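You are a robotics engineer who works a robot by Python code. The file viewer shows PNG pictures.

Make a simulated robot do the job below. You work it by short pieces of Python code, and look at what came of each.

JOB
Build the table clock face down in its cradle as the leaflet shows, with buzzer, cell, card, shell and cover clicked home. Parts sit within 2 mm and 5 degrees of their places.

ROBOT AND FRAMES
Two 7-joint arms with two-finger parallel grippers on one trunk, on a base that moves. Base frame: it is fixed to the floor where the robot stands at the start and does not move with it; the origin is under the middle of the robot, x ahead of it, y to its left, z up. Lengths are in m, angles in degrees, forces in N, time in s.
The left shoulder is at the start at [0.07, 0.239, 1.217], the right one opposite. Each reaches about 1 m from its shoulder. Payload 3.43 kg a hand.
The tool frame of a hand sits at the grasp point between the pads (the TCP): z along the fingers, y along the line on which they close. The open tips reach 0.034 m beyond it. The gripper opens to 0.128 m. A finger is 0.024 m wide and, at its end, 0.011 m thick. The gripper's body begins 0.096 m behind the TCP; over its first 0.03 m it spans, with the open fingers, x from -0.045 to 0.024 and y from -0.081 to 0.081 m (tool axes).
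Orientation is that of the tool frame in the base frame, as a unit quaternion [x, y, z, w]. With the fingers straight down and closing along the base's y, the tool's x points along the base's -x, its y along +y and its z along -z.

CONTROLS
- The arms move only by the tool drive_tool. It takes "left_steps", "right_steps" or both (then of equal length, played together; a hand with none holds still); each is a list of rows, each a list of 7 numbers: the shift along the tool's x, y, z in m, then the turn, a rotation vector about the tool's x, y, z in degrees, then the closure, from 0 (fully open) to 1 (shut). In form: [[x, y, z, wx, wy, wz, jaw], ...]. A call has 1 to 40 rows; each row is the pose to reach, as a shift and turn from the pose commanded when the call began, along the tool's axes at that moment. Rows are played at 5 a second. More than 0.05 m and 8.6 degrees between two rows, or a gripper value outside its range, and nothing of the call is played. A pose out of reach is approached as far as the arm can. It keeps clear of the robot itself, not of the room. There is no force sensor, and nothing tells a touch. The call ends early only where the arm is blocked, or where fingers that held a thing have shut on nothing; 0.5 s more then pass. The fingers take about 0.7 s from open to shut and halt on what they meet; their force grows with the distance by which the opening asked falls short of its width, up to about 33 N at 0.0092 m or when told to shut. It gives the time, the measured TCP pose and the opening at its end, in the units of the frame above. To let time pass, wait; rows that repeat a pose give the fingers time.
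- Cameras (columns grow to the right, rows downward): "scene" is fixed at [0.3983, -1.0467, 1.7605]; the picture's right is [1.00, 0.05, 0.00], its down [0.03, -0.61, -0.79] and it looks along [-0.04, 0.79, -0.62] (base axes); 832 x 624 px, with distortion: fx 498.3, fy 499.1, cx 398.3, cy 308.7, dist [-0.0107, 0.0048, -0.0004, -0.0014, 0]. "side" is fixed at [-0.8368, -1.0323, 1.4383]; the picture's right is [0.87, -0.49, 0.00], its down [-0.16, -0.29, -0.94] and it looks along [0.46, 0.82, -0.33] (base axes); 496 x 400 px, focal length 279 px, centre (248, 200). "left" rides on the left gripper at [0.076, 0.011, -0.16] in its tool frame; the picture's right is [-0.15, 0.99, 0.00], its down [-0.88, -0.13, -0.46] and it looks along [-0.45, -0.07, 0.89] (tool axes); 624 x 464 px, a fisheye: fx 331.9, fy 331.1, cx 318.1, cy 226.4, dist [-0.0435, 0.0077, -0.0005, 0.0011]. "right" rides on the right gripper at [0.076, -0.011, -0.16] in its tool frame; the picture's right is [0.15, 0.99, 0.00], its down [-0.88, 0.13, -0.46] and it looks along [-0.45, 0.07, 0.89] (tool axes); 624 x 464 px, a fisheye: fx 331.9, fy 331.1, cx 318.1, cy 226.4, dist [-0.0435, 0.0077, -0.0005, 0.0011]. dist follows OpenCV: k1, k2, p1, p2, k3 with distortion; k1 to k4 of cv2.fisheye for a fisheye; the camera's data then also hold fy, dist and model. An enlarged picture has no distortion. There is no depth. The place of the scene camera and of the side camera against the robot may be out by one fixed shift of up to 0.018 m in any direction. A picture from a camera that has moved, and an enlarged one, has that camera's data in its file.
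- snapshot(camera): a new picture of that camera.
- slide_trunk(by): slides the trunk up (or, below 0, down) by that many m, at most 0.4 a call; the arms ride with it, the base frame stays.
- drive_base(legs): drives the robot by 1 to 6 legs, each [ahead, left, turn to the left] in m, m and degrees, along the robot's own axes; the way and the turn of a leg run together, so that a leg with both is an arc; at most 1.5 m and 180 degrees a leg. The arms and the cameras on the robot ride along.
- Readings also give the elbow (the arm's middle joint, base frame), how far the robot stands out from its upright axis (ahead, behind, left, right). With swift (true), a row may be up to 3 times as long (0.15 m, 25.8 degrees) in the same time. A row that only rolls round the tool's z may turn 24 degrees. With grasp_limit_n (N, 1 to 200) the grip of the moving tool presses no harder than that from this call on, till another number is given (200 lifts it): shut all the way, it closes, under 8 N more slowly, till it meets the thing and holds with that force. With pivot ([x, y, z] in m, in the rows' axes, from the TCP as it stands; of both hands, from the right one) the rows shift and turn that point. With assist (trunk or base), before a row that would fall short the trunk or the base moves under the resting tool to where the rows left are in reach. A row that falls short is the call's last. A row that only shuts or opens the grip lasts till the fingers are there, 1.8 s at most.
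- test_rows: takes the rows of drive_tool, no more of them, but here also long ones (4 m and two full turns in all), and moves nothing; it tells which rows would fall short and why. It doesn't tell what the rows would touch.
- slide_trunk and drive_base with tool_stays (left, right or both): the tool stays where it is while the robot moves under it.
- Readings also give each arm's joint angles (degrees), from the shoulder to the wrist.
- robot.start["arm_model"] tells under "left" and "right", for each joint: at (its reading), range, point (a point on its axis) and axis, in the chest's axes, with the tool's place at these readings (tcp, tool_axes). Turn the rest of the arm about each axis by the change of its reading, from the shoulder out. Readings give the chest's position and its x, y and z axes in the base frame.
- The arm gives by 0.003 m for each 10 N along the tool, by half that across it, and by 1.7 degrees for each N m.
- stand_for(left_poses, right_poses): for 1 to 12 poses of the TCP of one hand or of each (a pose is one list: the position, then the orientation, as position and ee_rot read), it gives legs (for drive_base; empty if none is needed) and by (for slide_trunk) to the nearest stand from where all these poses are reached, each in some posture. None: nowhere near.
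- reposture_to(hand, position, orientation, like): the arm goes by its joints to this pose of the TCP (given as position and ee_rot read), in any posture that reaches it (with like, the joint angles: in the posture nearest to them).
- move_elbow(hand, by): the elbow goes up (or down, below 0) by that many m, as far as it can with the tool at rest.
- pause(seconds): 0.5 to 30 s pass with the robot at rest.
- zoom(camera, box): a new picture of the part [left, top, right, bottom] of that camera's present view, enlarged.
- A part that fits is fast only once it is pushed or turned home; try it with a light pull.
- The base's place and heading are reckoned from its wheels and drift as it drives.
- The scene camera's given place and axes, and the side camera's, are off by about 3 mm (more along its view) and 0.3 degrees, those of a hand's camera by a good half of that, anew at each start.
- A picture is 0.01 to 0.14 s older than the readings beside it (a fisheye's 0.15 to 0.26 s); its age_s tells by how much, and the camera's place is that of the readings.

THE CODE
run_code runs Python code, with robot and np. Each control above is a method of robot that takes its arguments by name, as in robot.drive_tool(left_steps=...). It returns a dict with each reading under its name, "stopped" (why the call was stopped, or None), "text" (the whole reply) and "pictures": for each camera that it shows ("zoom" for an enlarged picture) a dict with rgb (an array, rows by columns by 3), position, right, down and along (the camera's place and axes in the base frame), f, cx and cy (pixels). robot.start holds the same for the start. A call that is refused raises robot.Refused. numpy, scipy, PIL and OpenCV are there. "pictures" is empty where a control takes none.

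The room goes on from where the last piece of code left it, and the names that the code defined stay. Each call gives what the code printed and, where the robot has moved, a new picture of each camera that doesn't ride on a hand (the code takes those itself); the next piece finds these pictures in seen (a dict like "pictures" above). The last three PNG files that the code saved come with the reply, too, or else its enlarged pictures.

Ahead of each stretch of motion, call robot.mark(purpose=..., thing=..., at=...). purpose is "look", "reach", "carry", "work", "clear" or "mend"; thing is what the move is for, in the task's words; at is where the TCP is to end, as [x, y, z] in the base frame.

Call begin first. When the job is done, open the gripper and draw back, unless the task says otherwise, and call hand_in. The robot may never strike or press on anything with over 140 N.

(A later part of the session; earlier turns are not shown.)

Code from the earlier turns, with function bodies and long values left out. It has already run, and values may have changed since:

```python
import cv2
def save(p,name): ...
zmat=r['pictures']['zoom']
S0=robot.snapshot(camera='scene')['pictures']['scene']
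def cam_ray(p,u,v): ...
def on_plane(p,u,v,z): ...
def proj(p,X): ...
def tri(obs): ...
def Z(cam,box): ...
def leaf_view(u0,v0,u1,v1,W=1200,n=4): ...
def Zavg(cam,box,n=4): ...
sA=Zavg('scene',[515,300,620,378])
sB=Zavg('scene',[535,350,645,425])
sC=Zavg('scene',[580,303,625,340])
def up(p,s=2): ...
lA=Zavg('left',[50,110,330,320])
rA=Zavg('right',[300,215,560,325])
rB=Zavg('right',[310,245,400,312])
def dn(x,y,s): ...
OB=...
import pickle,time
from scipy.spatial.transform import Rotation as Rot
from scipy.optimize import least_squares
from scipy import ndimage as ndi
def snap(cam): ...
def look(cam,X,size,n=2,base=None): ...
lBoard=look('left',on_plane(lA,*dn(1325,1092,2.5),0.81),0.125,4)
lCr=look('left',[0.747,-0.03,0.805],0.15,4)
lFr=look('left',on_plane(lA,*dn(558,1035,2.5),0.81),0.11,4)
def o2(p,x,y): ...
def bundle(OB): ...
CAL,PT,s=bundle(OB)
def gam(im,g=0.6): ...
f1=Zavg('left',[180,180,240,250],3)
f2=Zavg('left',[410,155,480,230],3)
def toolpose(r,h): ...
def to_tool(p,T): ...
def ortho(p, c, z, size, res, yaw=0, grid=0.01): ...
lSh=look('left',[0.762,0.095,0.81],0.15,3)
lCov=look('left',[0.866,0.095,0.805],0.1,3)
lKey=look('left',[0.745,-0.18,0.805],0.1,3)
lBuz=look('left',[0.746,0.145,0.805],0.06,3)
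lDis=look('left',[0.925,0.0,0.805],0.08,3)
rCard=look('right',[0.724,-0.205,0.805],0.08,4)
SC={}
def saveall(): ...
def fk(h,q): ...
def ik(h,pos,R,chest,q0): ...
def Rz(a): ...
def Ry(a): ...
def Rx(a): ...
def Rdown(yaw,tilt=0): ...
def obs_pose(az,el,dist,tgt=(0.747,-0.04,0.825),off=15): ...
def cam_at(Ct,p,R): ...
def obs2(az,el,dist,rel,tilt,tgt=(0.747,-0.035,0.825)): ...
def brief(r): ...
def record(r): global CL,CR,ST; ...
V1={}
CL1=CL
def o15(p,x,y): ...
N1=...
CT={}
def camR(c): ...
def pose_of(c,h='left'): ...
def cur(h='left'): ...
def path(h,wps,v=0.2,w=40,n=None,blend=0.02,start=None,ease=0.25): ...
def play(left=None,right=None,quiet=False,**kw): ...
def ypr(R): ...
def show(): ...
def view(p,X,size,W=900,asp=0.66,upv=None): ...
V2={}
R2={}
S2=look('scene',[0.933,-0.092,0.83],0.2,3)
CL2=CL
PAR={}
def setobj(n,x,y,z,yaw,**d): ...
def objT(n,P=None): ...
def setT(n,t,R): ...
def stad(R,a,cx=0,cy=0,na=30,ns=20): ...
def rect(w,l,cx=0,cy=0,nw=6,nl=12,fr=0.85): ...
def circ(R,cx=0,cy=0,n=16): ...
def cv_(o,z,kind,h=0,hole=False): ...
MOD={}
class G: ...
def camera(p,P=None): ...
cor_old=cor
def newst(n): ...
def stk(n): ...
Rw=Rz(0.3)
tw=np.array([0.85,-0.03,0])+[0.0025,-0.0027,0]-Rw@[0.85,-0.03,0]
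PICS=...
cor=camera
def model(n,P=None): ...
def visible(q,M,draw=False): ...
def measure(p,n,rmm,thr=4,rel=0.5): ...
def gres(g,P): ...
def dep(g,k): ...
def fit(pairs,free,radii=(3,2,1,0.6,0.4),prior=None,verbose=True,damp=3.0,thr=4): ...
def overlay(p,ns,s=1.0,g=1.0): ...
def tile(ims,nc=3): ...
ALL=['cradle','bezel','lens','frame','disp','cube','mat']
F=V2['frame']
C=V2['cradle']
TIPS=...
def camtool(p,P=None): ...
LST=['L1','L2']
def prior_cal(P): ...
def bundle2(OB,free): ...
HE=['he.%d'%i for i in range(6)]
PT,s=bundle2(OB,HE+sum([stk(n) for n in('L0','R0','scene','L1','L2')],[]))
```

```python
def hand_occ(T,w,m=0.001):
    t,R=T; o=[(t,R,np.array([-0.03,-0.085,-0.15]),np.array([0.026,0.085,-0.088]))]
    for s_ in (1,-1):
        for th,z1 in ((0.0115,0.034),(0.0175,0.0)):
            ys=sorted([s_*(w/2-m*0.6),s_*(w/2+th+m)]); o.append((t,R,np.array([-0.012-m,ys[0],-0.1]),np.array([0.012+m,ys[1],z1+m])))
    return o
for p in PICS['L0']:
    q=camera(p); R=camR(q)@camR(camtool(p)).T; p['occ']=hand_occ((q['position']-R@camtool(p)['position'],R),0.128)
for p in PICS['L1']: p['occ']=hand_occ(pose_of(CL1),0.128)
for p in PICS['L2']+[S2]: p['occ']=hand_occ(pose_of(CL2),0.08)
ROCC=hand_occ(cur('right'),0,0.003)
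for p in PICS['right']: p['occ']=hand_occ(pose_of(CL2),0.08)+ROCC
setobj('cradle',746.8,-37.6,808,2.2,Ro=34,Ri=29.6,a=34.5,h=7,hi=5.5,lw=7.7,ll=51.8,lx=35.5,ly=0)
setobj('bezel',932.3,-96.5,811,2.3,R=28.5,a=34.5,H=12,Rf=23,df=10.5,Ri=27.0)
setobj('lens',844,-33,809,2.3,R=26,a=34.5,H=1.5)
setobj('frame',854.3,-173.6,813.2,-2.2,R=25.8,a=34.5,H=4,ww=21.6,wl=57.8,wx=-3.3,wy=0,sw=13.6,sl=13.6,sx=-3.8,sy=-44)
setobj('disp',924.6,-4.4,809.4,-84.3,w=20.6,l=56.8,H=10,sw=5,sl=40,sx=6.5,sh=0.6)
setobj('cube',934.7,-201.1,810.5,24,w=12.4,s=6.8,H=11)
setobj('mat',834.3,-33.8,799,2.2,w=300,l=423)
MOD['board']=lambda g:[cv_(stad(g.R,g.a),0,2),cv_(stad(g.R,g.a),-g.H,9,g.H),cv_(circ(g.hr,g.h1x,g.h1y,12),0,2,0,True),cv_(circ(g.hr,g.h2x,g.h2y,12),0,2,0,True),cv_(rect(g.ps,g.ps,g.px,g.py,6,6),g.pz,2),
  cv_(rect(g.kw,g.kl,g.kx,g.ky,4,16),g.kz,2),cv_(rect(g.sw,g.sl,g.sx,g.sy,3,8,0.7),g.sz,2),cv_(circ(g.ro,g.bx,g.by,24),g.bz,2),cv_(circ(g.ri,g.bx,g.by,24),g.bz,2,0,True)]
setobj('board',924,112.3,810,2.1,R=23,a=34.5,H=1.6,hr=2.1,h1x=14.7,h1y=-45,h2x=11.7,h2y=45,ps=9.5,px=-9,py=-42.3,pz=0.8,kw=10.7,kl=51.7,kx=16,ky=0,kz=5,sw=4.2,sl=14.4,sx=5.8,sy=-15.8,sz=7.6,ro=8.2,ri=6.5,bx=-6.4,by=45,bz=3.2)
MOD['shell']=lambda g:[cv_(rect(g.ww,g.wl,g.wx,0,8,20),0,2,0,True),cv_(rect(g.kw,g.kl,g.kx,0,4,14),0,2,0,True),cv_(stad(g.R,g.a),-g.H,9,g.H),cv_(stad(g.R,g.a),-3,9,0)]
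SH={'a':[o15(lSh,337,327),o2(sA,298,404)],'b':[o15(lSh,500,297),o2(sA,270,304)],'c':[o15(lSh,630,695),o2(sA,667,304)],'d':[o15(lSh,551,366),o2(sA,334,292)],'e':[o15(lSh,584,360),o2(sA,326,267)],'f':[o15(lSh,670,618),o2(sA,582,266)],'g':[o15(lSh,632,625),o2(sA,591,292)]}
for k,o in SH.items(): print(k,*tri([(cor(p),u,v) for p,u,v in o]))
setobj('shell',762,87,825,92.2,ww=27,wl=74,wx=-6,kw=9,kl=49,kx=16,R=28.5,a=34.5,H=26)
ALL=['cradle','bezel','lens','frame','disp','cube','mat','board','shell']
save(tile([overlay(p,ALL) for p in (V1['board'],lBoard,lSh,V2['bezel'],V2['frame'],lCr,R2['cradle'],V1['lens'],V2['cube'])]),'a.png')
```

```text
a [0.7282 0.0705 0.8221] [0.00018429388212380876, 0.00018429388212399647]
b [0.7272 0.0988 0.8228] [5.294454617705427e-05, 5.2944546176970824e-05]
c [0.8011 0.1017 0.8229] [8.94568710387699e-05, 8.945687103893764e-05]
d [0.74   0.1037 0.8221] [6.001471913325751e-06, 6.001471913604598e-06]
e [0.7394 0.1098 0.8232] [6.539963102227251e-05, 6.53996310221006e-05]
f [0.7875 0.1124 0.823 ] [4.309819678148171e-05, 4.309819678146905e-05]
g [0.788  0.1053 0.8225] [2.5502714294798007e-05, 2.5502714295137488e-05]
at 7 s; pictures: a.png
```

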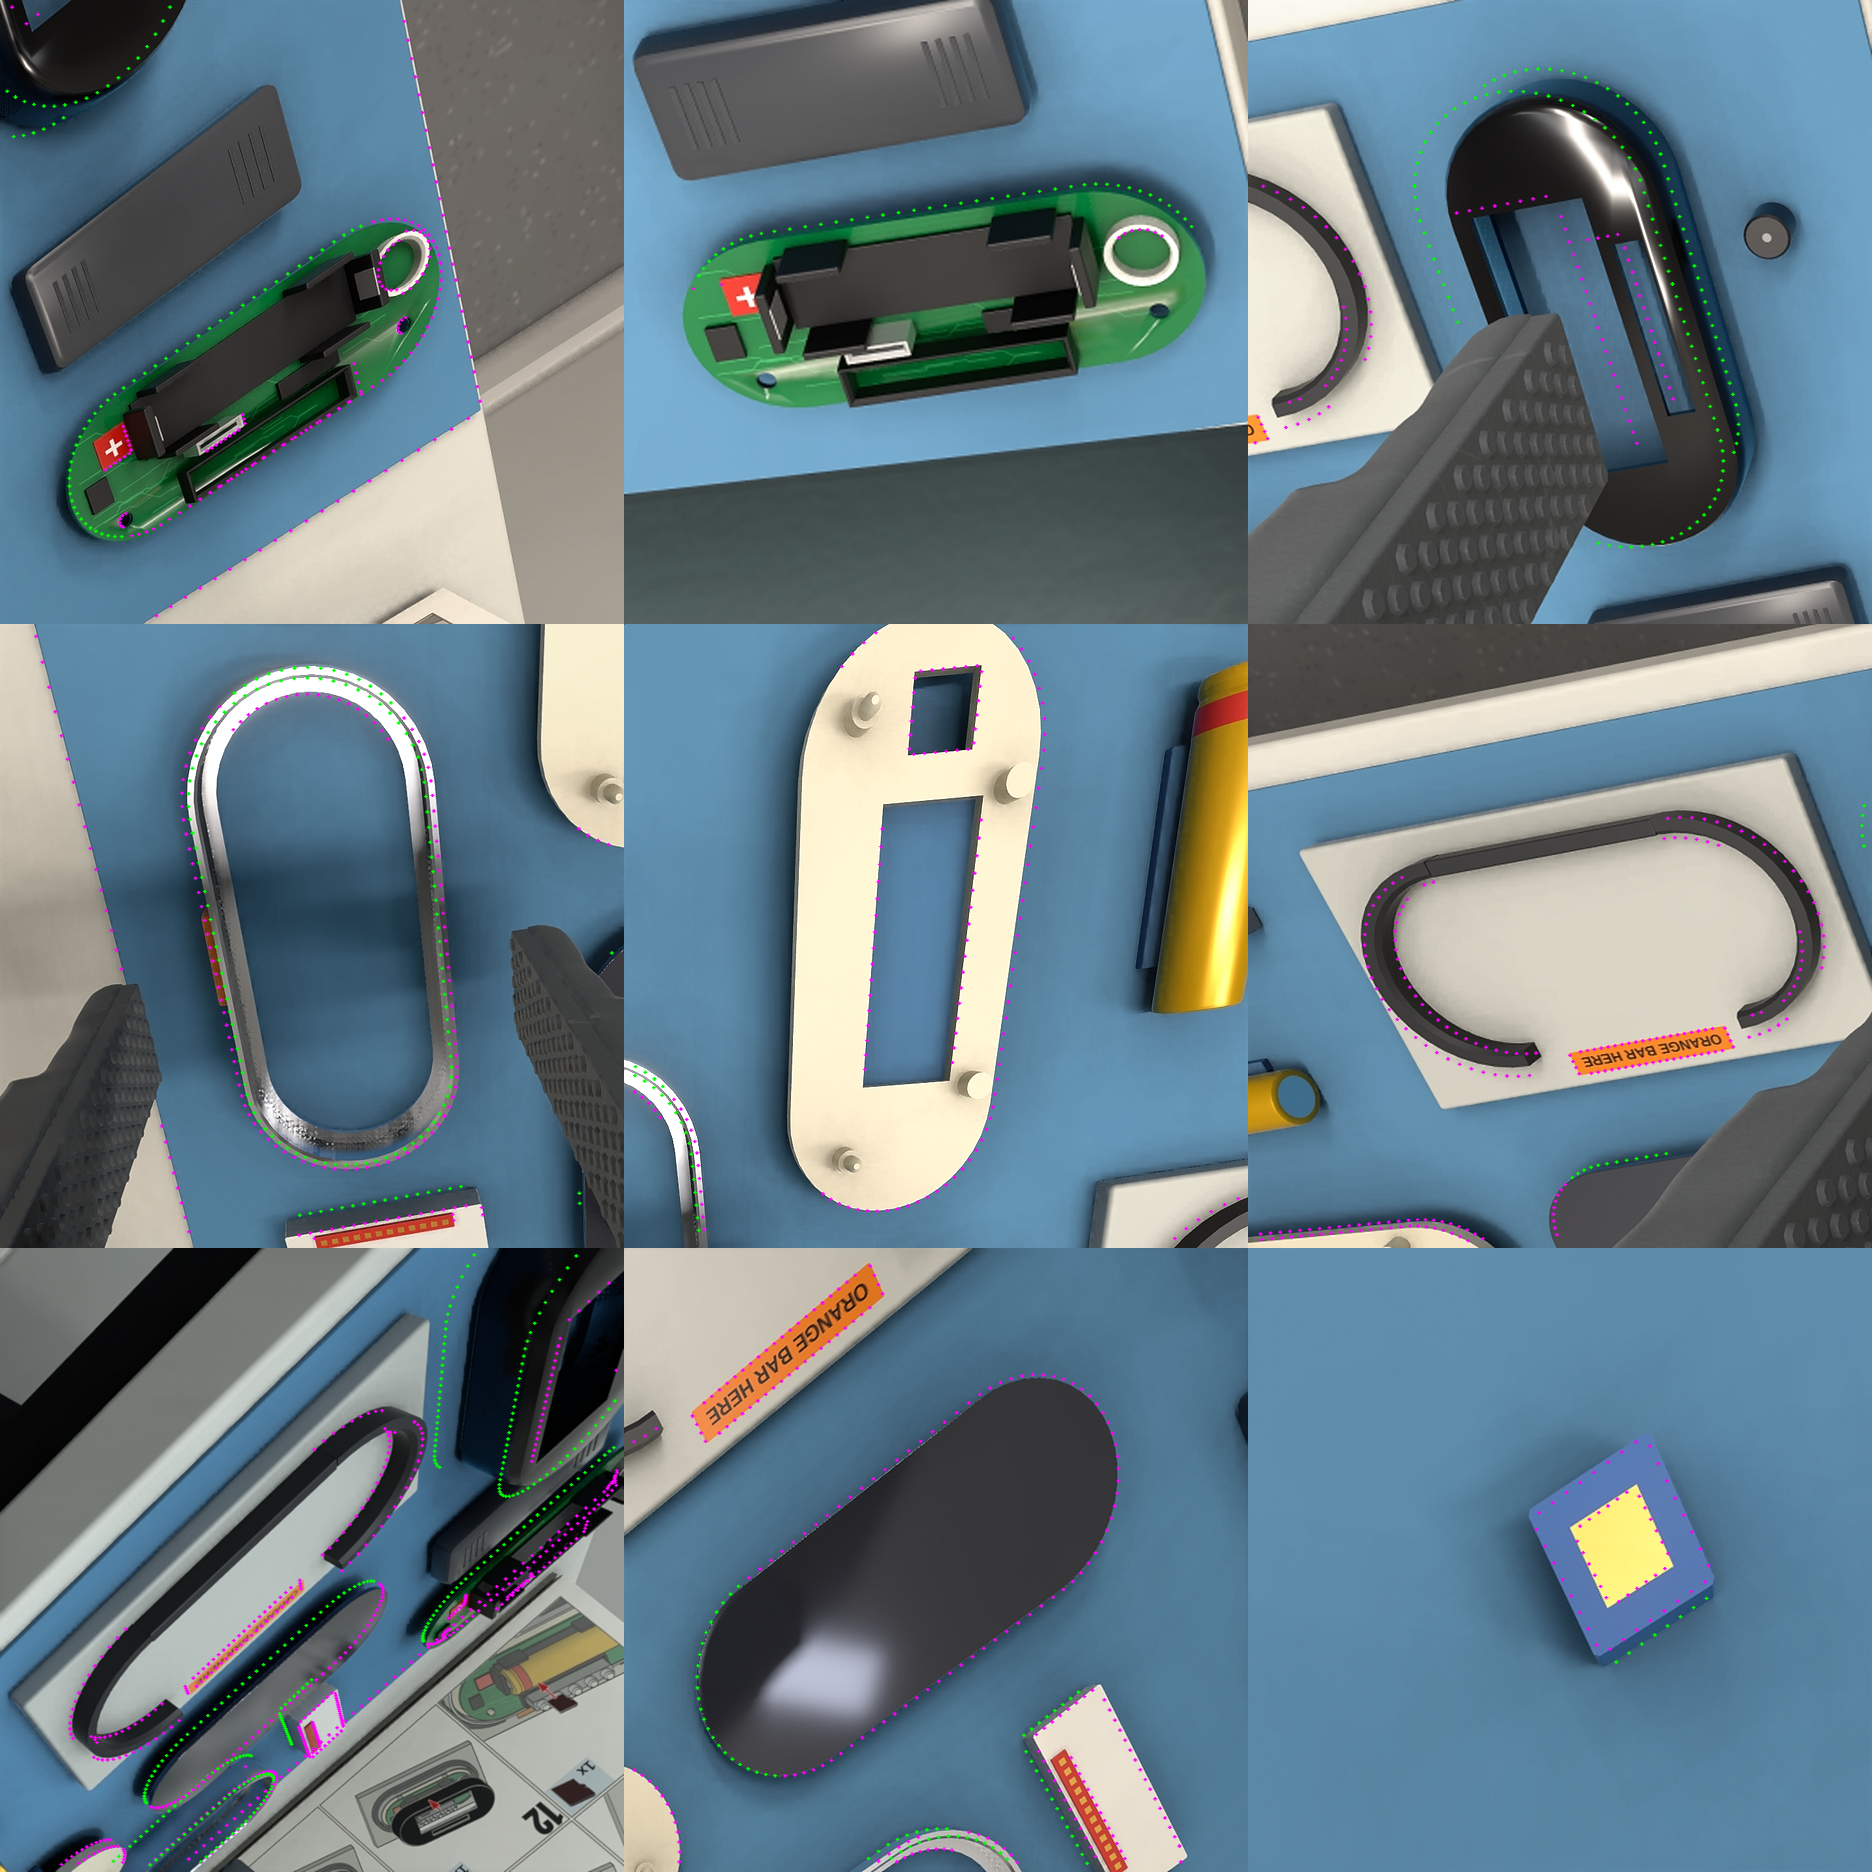

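```python
def hand_occ(T,w,m=0.001):
    t,R=T; o=[(t,R,np.array([-0.03,-0.085,-0.15]),np.array([0.0245,0.085,-0.096]))]
    for s_ in (1,-1):
        for th,z1 in ((0.0115,0.034),(0.0175,0.0)):
            ys=sorted([s_*(w/2-m*0.6),s_*(w/2+th+m)]); o.append((t,R,np.array([-0.012-m,ys[0],-0.1]),np.array([0.012+m,ys[1],z1+m])))
    return o
for p in PICS['L0']:
    q=camera(p); R=camR(q)@camR(camtool(p)).T; p['occ']=hand_occ((q['position']-R@camtool(p)['position'],R),0.128)
def K(n,s): return [n+'.'+k for k in s.split()]
PAR.update({'cradle.Ro':32.8,'cradle.Ri':28.5,'cradle.a':35,'cradle.x':746,'cradle.lx':36.3,'disp.y':-4.9,'board.R':22.5,'board.x':924.5})
setobj('shell',764.5,92.3,822.7,92.2,ww=28,wl=74,wx=-6,kw=8,kl=48.5,kx=16,R=28,a=35,H=24)
PR={'cradle':[SC['cradle'],lCr,V1['cradle'],V1['lens'],V2['cradle'],rA],
'bezel':[SC['bezel'],V1['bezel'],V2['bezel']],'lens':[SC['lens'],V1['lens']],'frame':[SC['frame'],lFr,V1['frame'],V2['frame']],
'disp':[SC['disp'],V1['disp'],V2['disp'],lDis],'cube':[SC['cube'],V1['cube'],V2['cube'],lFr],'board':[SC['board'],lBoard,V1['board']],'shell':[SC['shell'],lSh],
'mat':[zmat,lA,rA,V1['all'],V2['bezel'],V2['key'],V2['cradle']]}
FR={'cradle':'x y z yaw Ro Ri a h lw ll lx ly','bezel':'x y z yaw R a Rf','lens':'x y z yaw R a','frame':'x y z yaw R a H ww wl wx wy sw sl sx sy','disp':'x y z yaw w l sw sl sx','cube':'x y z yaw w s',
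'board':'x y z yaw R a hr h1x h1y h2x h2y ps px py kw kl kx kz sw sl sx sy sz ro ri bx by bz','shell':'x y z yaw ww wl kw kl kx','mat':'x y z yaw w l'}
for n in PR: fit([(p,n) for p in PR[n]],K(n,FR[n]),radii=(2,1.5,1,0.6,0.4))
save(tile([overlay(p,ALL) for p in (V1['board'],lBoard,lSh,V2['bezel'],V2['frame'],lCr,V2['disp'],V1['lens'],V2['cube'])]),'a.png')
```

```text
scene/cradle n143 0.12 | L0/cradle n147 0.07 | L1/cradle n74 0.02 | L1/cradle n50 0.01 | L2/cradle n84 0.15 | R0/cradle n85 0.23
cradle.x 744.23(0.02), cradle.y -37.53(0.02), cradle.z 807.80(0.04), cradle.yaw 2.13(0.03), cradle.Ro 33.36(0.04), cradle.Ri 28.34(0.04), cradle.a 34.95(0.05), cradle.h 7.32(0.09), cradle.lw 7.96(0.03), cradle.ll 51.89(0.08), cradle.lx 37.96(0.03), cradle.ly 0.06(0.06)
scene/bezel n105 0.04 | L1/bezel n133 0.05 | L2/bezel n103 0.03
bezel.x 931.31(0.02), bezel.y -97.14(0.03), bezel.z 812.11(0.06), bezel.yaw 2.16(0.03), bezel.R 28.02(0.02), bezel.a 34.83(0.03), bezel.Rf 22.49(0.03)
scene/lens n51 0.03 | L1/lens n76 0.04
lens.x 844.13(0.03), lens.y -33.82(0.14), lens.z 810.76(0.11), lens.yaw 2.28(0.06), lens.R 25.12(0.03), lens.a 35.13(0.13)
scene/frame n209 0.04 | L0/frame n204 0.03 | L1/frame n102 0.03 | L2/frame n111 0.22
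frame.x 854.46(0.02), frame.y -173.59(0.02), frame.z 813.29(0.02), frame.yaw -2.13(0.03), frame.R 25.30(0.02), frame.a 34.91(0.03), frame.H 4.06(0.05), frame.ww 21.73(0.05), frame.wl 57.88(0.09), frame.wx -3.47(0.03), frame.wy -0.01(0.05), frame.sw 13.74(0.08), frame.sl 13.69(0.05), frame.sx -3.91(0.05), frame.sy -43.95(0.03)
scene/disp n65 0.05 | L1/disp n65 0.01 | L2/disp n22 0.02 | L0/disp n34 0.08
disp.x 924.50(0.03), disp.y -3.71(0.02), disp.z 808.97(0.04), disp.yaw -84.50(0.06), disp.w 21.08(0.03), disp.l 57.05(0.06), disp.sw 5.32(0.10), disp.sl 40.02(0.12), disp.sx 7.56(0.05)
scene/cube n56 0.03 | L1/cube n56 0.04 | L2/cube n56 0.01 | L0/cube n10 0.13
cube.x 934.76(0.02), cube.y -201.15(0.01), cube.z 810.39(0.05), cube.yaw 21.43(0.19), cube.w 13.08(0.03), cube.s 7.13(0.03)
scene/board n106 0.07 | L0/board n132 0.04 | L1/board n128 0.04
board.x 924.68(0.05), board.y 111.10(0.03), board.z 810.20(0.07), board.yaw 2.24(0.05), board.R 22.91(0.06), board.a 35.04(0.08), board.hr 2.13(0.05), board.h1x 13.94(0.12), board.h1y -43.88(0.09), board.h2x 10.98(0.10), board.h2y 45.98(0.08), board.ps 9.96(0.12), board.px -10.10(0.11), board.py -40.91(0.06), board.kw 10.48(2.68), board.kl 51.53(0.27), board.kx 15.56(1.35), board.kz 5.07(0.22), board.sw 3.89(2.68), board.sl 14.27(0.26), board.sx 5.18(1.35), board.sy -14.97(0.08), board.sz 7.61(0.21), board.ro 8.06(0.07), board.ri 6.78(0.10), board.bx -6.92(0.08), board.by 46.01(0.06), board.bz 3.31(0.15)
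scene/shell n46 0.01 | L0/shell n41 0.01
shell.x 764.50(1.01), shell.y 92.09(0.25), shell.z 822.48(0.57), shell.yaw 92.27(0.10), shell.ww 28.34(0.89), shell.wl 74.21(2.00), shell.kw 7.79(0.90), shell.kl 48.29(2.00), shell.kx 16.36(0.08)
scene/mat n137 0.13 | L0/mat n48 1.26 | R0/mat n92 0.55 | L1/mat n240 0.12 | L2/mat n24 0.02 | L2/mat n52 0.04 | L2/mat n22 0.01
mat.x 833.97(0.03), mat.y -33.81(0.04), mat.z 798.49(0.09), mat.yaw 2.14(0.01), mat.w 300.68(0.11), mat.l 425.13(0.13)
at 7 s; pictures: a.png
```

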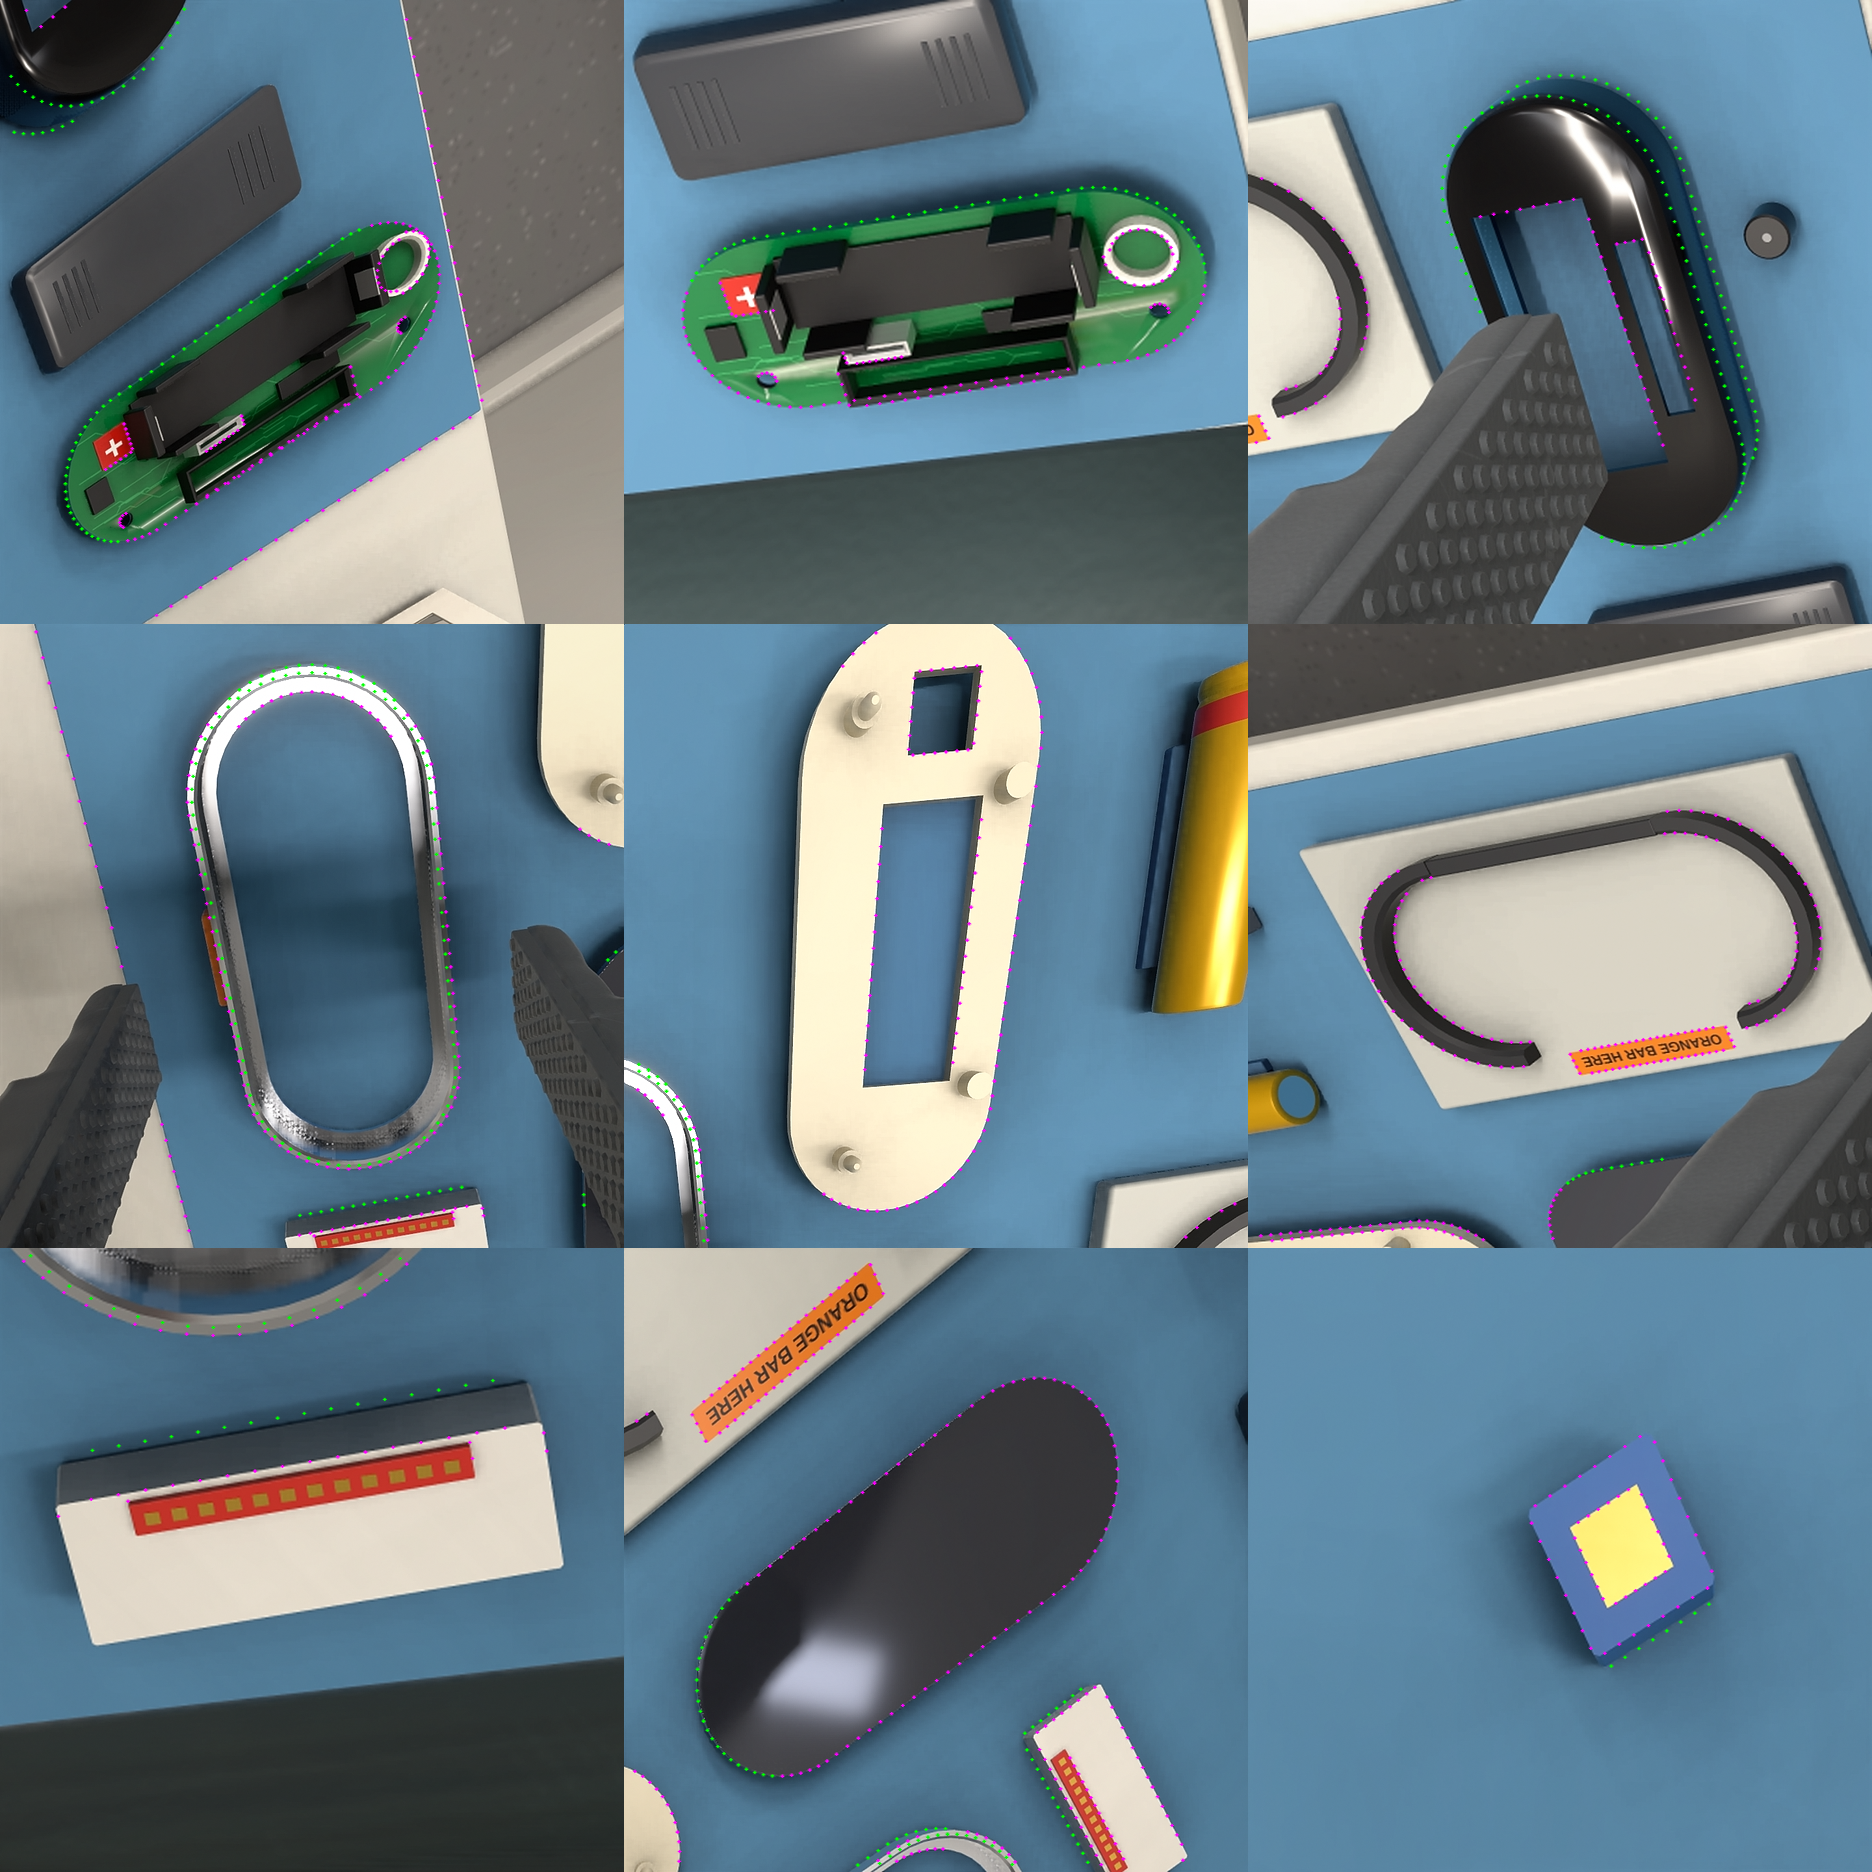

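```python
for ps in PICS.values():
    for p in ps:
        for o in p.get('occ',[]):
            if o[3][1]==0.085: o[3][0]=0.0215; o[3][2]=-0.096
def hand_occ(T,w,m=0.001):
    t,R=T; o=[(t,R,np.array([-0.03,-0.085,-0.15]),np.array([0.0215,0.085,-0.096]))]
    for s_ in (1,-1):
        for th,z1 in ((0.0115,0.034),(0.0175,0.0)):
            ys=sorted([s_*(w/2-m*0.6),s_*(w/2+th+m)]); o.append((t,R,np.array([-0.012-m,ys[0],-0.1]),np.array([0.012+m,ys[1],z1+m])))
    return o
RP=[(R2['cradle'],'cradle'),(R2['lens'],'cradle'),(R2['lens'],'lens'),(R2['lens'],'disp'),(R2['frame'],'frame'),(R2['frame'],'bezel'),(R2['key'],'frame'),(R2['board'],'board'),(R2['shell'],'shell'),(R2['board'],'shell')]
fit(RP,stk('right'),radii=(3,2,1.5,1,0.6),damp=5)
MOD['shell']=lambda g:[cv_(rect(g.ww,g.wl,g.wx,0,8,20),0,1,2.5,True),cv_(rect(g.kw,g.kl,g.kx,0,4,14),0,1,2.5,True),cv_(stad(g.R,g.a),-g.H,9,g.H),cv_(stad(g.R,g.a),-3,9,0)]
PR['mat']=[zmat,V1['all'],V2['bezel'],V2['key'],V2['cradle']]; PR['cradle']=PR['cradle'][:-1]
pairs=[(p,n) for n in PR for p in PR[n]]+RP
free=HE+sum([stk(n) for n in('L0','scene','L1','L2','right')],[])+sum([K(n,FR[n]) for n in FR],[])
t0=time.time(); fit(pairs,free,radii=(0.8,0.5,0.4),prior=prior_cal); print(time.time()-t0,prior_cal(PAR).round(1))
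save(tile([overlay(R2[k],ALL,1.5,0.7) for k in ('cradle','lens','frame','shell')],2),'a.png')
```

```text
right/cradle n140 0.09 | right/cradle n94 0.07 | right/lens n50 0.16 | right/disp n64 0.05 | right/frame n126 0.14 | right/bezel n100 0.24 | right/frame n119 0.07 | right/board n94 0.14 | right/shell n46 0.07 | right/shell n40 0.03
st.right.0 -1.60(0.08), st.right.1 -1.10(0.12), st.right.2 0.85(0.11), st.right.3 -3.02(0.23), st.right.4 2.24(0.19), st.right.5 -2.61(0.15)
scene/cradle n142 0.04 | L0/cradle n146 0.02 | L1/cradle n74 0.01 | L1/cradle n50 0.01 | L2/cradle n111 0.02 | scene/bezel n105 0.05 | L1/bezel n133 0.02 | L2/bezel n103 0.03 | scene/lens n51 0.05 | L1/lens n76 0.04 | scene/frame n209 0.02 | L0/frame n204 0.02 | L1/frame n102 0.02 | L2/frame n111 0.02 | scene/disp n65 0.05 | L1/disp n65 0.02 | L2/disp n68 0.01 | L0/disp n34 0.06 | scene/cube n56 0.02 | L1/cube n56 0.04 | L2/cube n56 0.01 | L0/cube n11 0.08 | scene/board n107 0.03 | L0/board n130 0.02 | L1/board n130 0.04 | scene/shell n80 0.04 | L0/shell n40 0.02 | scene/mat n137 0.03 | L1/mat n240 0.08 | L2/mat n24 0.03 | L2/mat n52 0.01 | L2/mat n29 0.02 | right/cradle n141 0.07 | right/cradle n93 0.04 | right/lens n49 0.03 | right/disp n64 0.03 | right/frame n126 0.09 | right/bezel n100 0.13 | right/frame n119 0.07 | right/board n93 0.10 | right/shell n92 0.05 | right/shell n82 0.01
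he.0 -3.14(0.16), he.1 -0.89(0.26), he.2 0.14(0.50), he.3 -1.55(0.38), he.4 -3.27(0.63), he.5 -1.49(1.12), st.L0.0 -2.97(0.53), st.L0.1 3.20(0.51), st.L0.2 0.94(0.32), st.L0.3 -0.72(0.43), st.L0.4 -1.04(0.37), st.L0.5 -0.53(0.33), st.scene.0 0.54(1.26), st.scene.1 14.41(0.74), st.scene.2 -5.29(1.27), st.scene.3 0.91(0.28), st.scene.4 -3.00(0.99), st.scene.5 7.87(0.81), st.L1.0 -0.04(0.15), st.L1.1 -0.08(0.14), st.L1.2 0.13(0.13), st.L1.3 0.09(0.35), st.L1.4 0.17(0.32), st.L1.5 -0.18(0.30), st.L2.0 -0.03(0.15), st.L2.1 0.03(0.14), st.L2.2 0.01(0.14), st.L2.3 0.18(0.34), st.L2.4 0.17(0.33), st.L2.5 0.40(0.30), st.right.0 -1.49(0.56), st.right.1 -0.94(0.56), st.right.2 1.34(0.48), st.right.3 -1.35(0.66), st.right.4 2.87(0.81), st.right.5 -0.87(0.80), cradle.x 744.44(0.22), cradle.y -37.34(0.25), cradle.z 807.84(0.57), cradle.yaw 2.12(0.08), cradle.Ro 33.43(0.05), cradle.Ri 28.38(0.04), cradle.a 34.99(0.06), cradle.h 6.94(0.04), cradle.lw 7.95(0.03), cradle.ll 51.91(0.08), cradle.lx 37.98(0.04), cradle.ly 0.02(0.04), bezel.x 931.55(0.17), bezel.y -96.95(0.16), bezel.z 811.81(0.57), bezel.yaw 2.10(0.08), bezel.R 28.03(0.03), bezel.a 34.91(0.04), bezel.Rf 22.42(0.04), lens.x 844.34(0.19), lens.y -33.88(0.20), lens.z 810.93(0.57), lens.yaw 2.20(0.09), lens.R 25.09(0.04), lens.a 35.36(0.10), frame.x 854.69(0.17), frame.y -173.49(0.16), frame.z 812.93(0.57), frame.yaw -2.21(0.08), frame.R 25.31(0.03), frame.a 34.91(0.04), frame.H 4.06(0.03), frame.ww 21.71(0.04), frame.wl 57.84(0.10), frame.wx -3.49(0.02), frame.wy -0.01(0.05), frame.sw 13.70(0.06), frame.sl 13.70(0.05), frame.sx -3.99(0.04), frame.sy -43.96(0.05), disp.x 924.78(0.22), disp.y -3.51(0.20), disp.z 808.96(0.57), disp.yaw -84.51(0.09), disp.w 21.12(0.03), disp.l 57.07(0.07), disp.sw 5.37(0.10), disp.sl 40.03(0.09), disp.sx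 7.53(0.05), cube.x 934.96(0.19), cube.y -201.04(0.18), cube.z 809.98(0.57), cube.yaw 21.38(0.20), cube.w 13.11(0.03), cube.s 7.14(0.03), board.x 924.96(0.34), board.y 111.39(0.28), board.z 810.42(0.57), board.yaw 2.15(0.09), board.R 22.96(0.06), board.a 35.02(0.08), board.hr 2.11(0.05), board.h1x 13.99(0.11), board.h1y -43.93(0.09), board.h2x 10.96(0.10), board.h2y 45.97(0.09), board.ps 9.88(0.12), board.px -10.03(0.10), board.py -41.01(0.07), board.kw 10.53(2.68), board.kl 51.80(0.17), board.kx 15.66(1.34), board.kz 4.91(0.09), board.sw 3.93(2.68), board.sl 14.44(0.20), board.sx 5.26(1.34), board.sy -15.00(0.08), board.sz 7.47(0.12), board.ro 7.99(0.06), board.ri 6.86(0.08), board.bx -6.99(0.08), board.by 45.95(0.07), board.bz 3.54(0.09), shell.x 764.35(0.34), shell.y 92.23(0.30), shell.z 822.82(0.57), shell.yaw 92.26(0.10), shell.ww 28.67(0.07), shell.wl 73.52(0.20), shell.kw 7.29(0.08), shell.kl 47.57(0.23), shell.kx 15.96(0.05), mat.x 834.19(0.20), mat.y -33.62(0.21), mat.z 799.11(0.58), mat.yaw 2.12(0.07), mat.w 300.21(0.31), mat.l 424.85(0.43)
2.1498236656188965 [-1.6 -0.4  0.1 -0.4 -0.9 -0.4 -0.3 -0.6  0.9  0.2  0.4 -0.4 -0.2  0.2  0.1  0.5  0.4  1.   2.1 -2.1 -0.9 -0.1 -0.5  0.  -0.5 -0.1 -0.3 -0.3 -0.4]
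at 7 s; pictures: a.png
```

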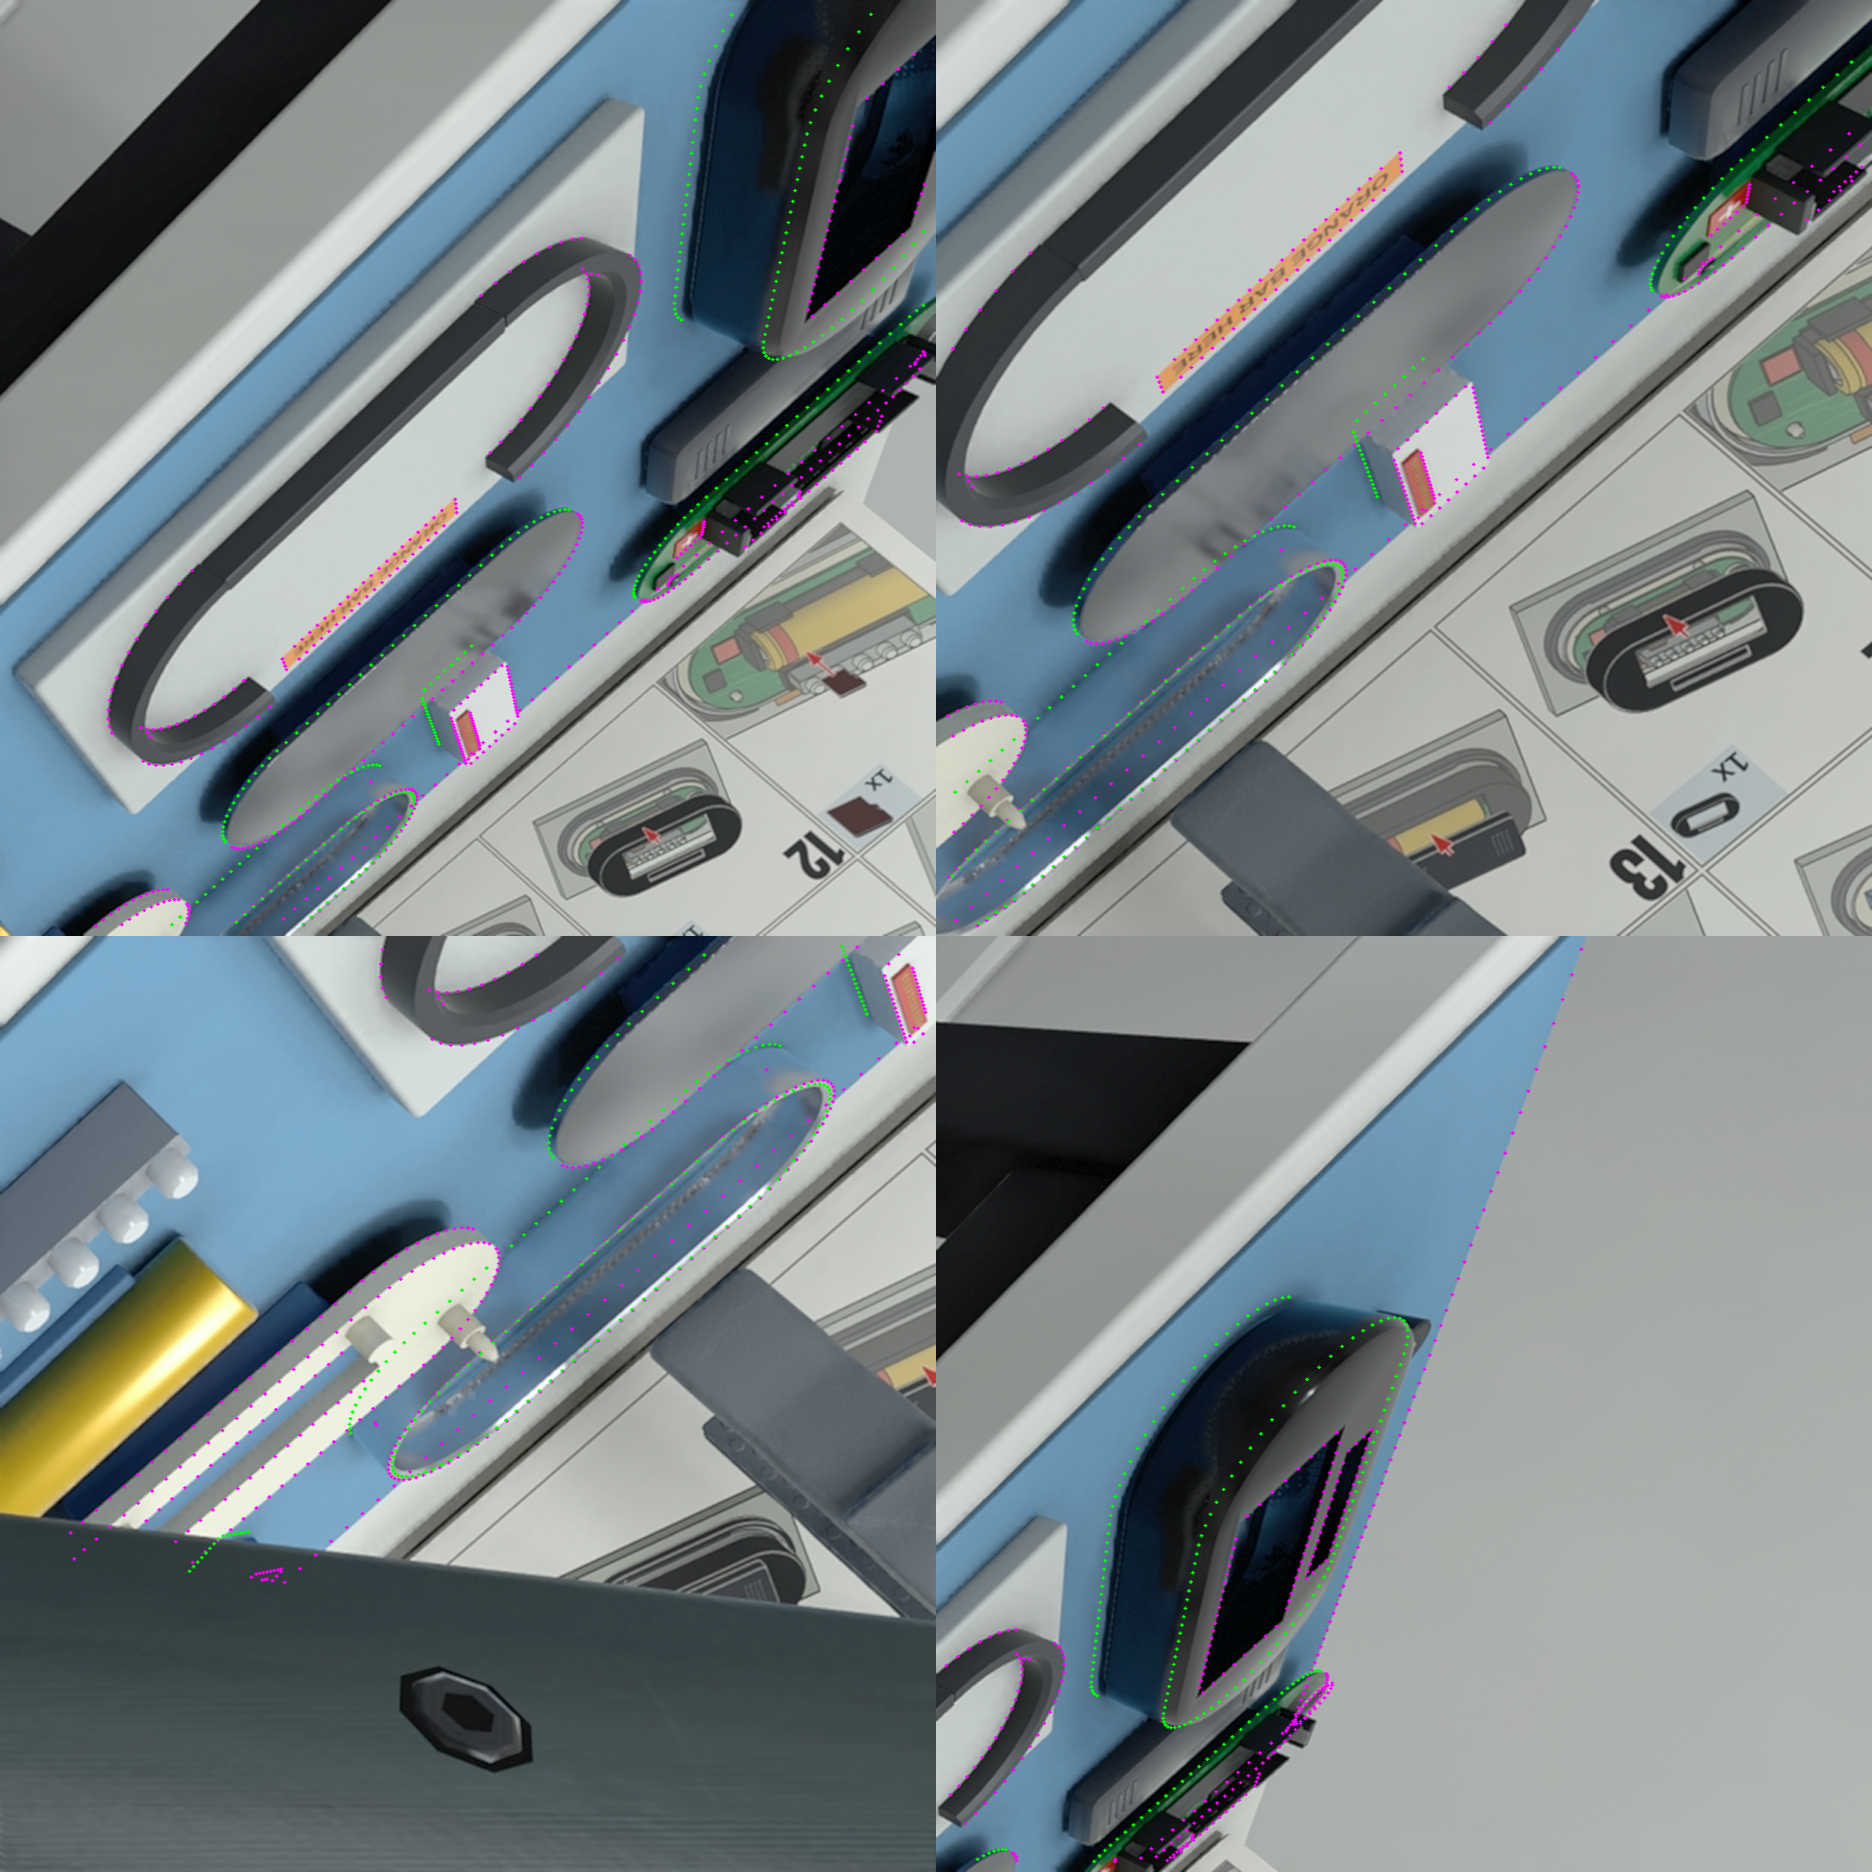

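```python
def draw_lines(im,q,segs,col=(255,0,255)):
    for a,b in segs:
        uv=proj(q,np.array([a,b]))*16
        cv2.line(im,tuple(int(round(x)) for x in uv[0]),tuple(int(round(x)) for x in uv[1]),col,1,cv2.LINE_AA,4)
    return im
def box_segs(t,R,lo,hi):
    S=[]
    for ax in range(3):
        o=[i for i in range(3) if i!=ax]
        for a in (lo,hi):
            for b in (lo,hi):
                p=np.zeros(3);p[o[0]]=a[o[0]];p[o[1]]=b[o[1]];q=p.copy();p[ax]=lo[ax];q[ax]=hi[ax];S.append((t+R@p,t+R@q))
    return S
FO=np.zeros(3)
def fing_segs(T,w):
    t,R=T; t=t+R@FO
    return box_segs(t,R,[-.012,w/2,.02],[.012,w/2+.011,.034])+box_segs(t,R,[-.012,-w/2-.011,.02],[.012,-w/2,.034])
T=cur(); ims=[]
for s_ in (1,-1):
    X=T[0]+T[1]@[0,s_*0.043,0.03]
    for p in (S2,R2['fing'],V2['f2'] if s_>0 else V2['f1']):
        v=view(p,X,0.04,600,1); ims.append(draw_lines(gam(v['rgb'],0.7),v,fing_segs(T,0.0802)))
save(tile(ims),'a.png')
```

```text
at 7 s; pictures: a.png
```

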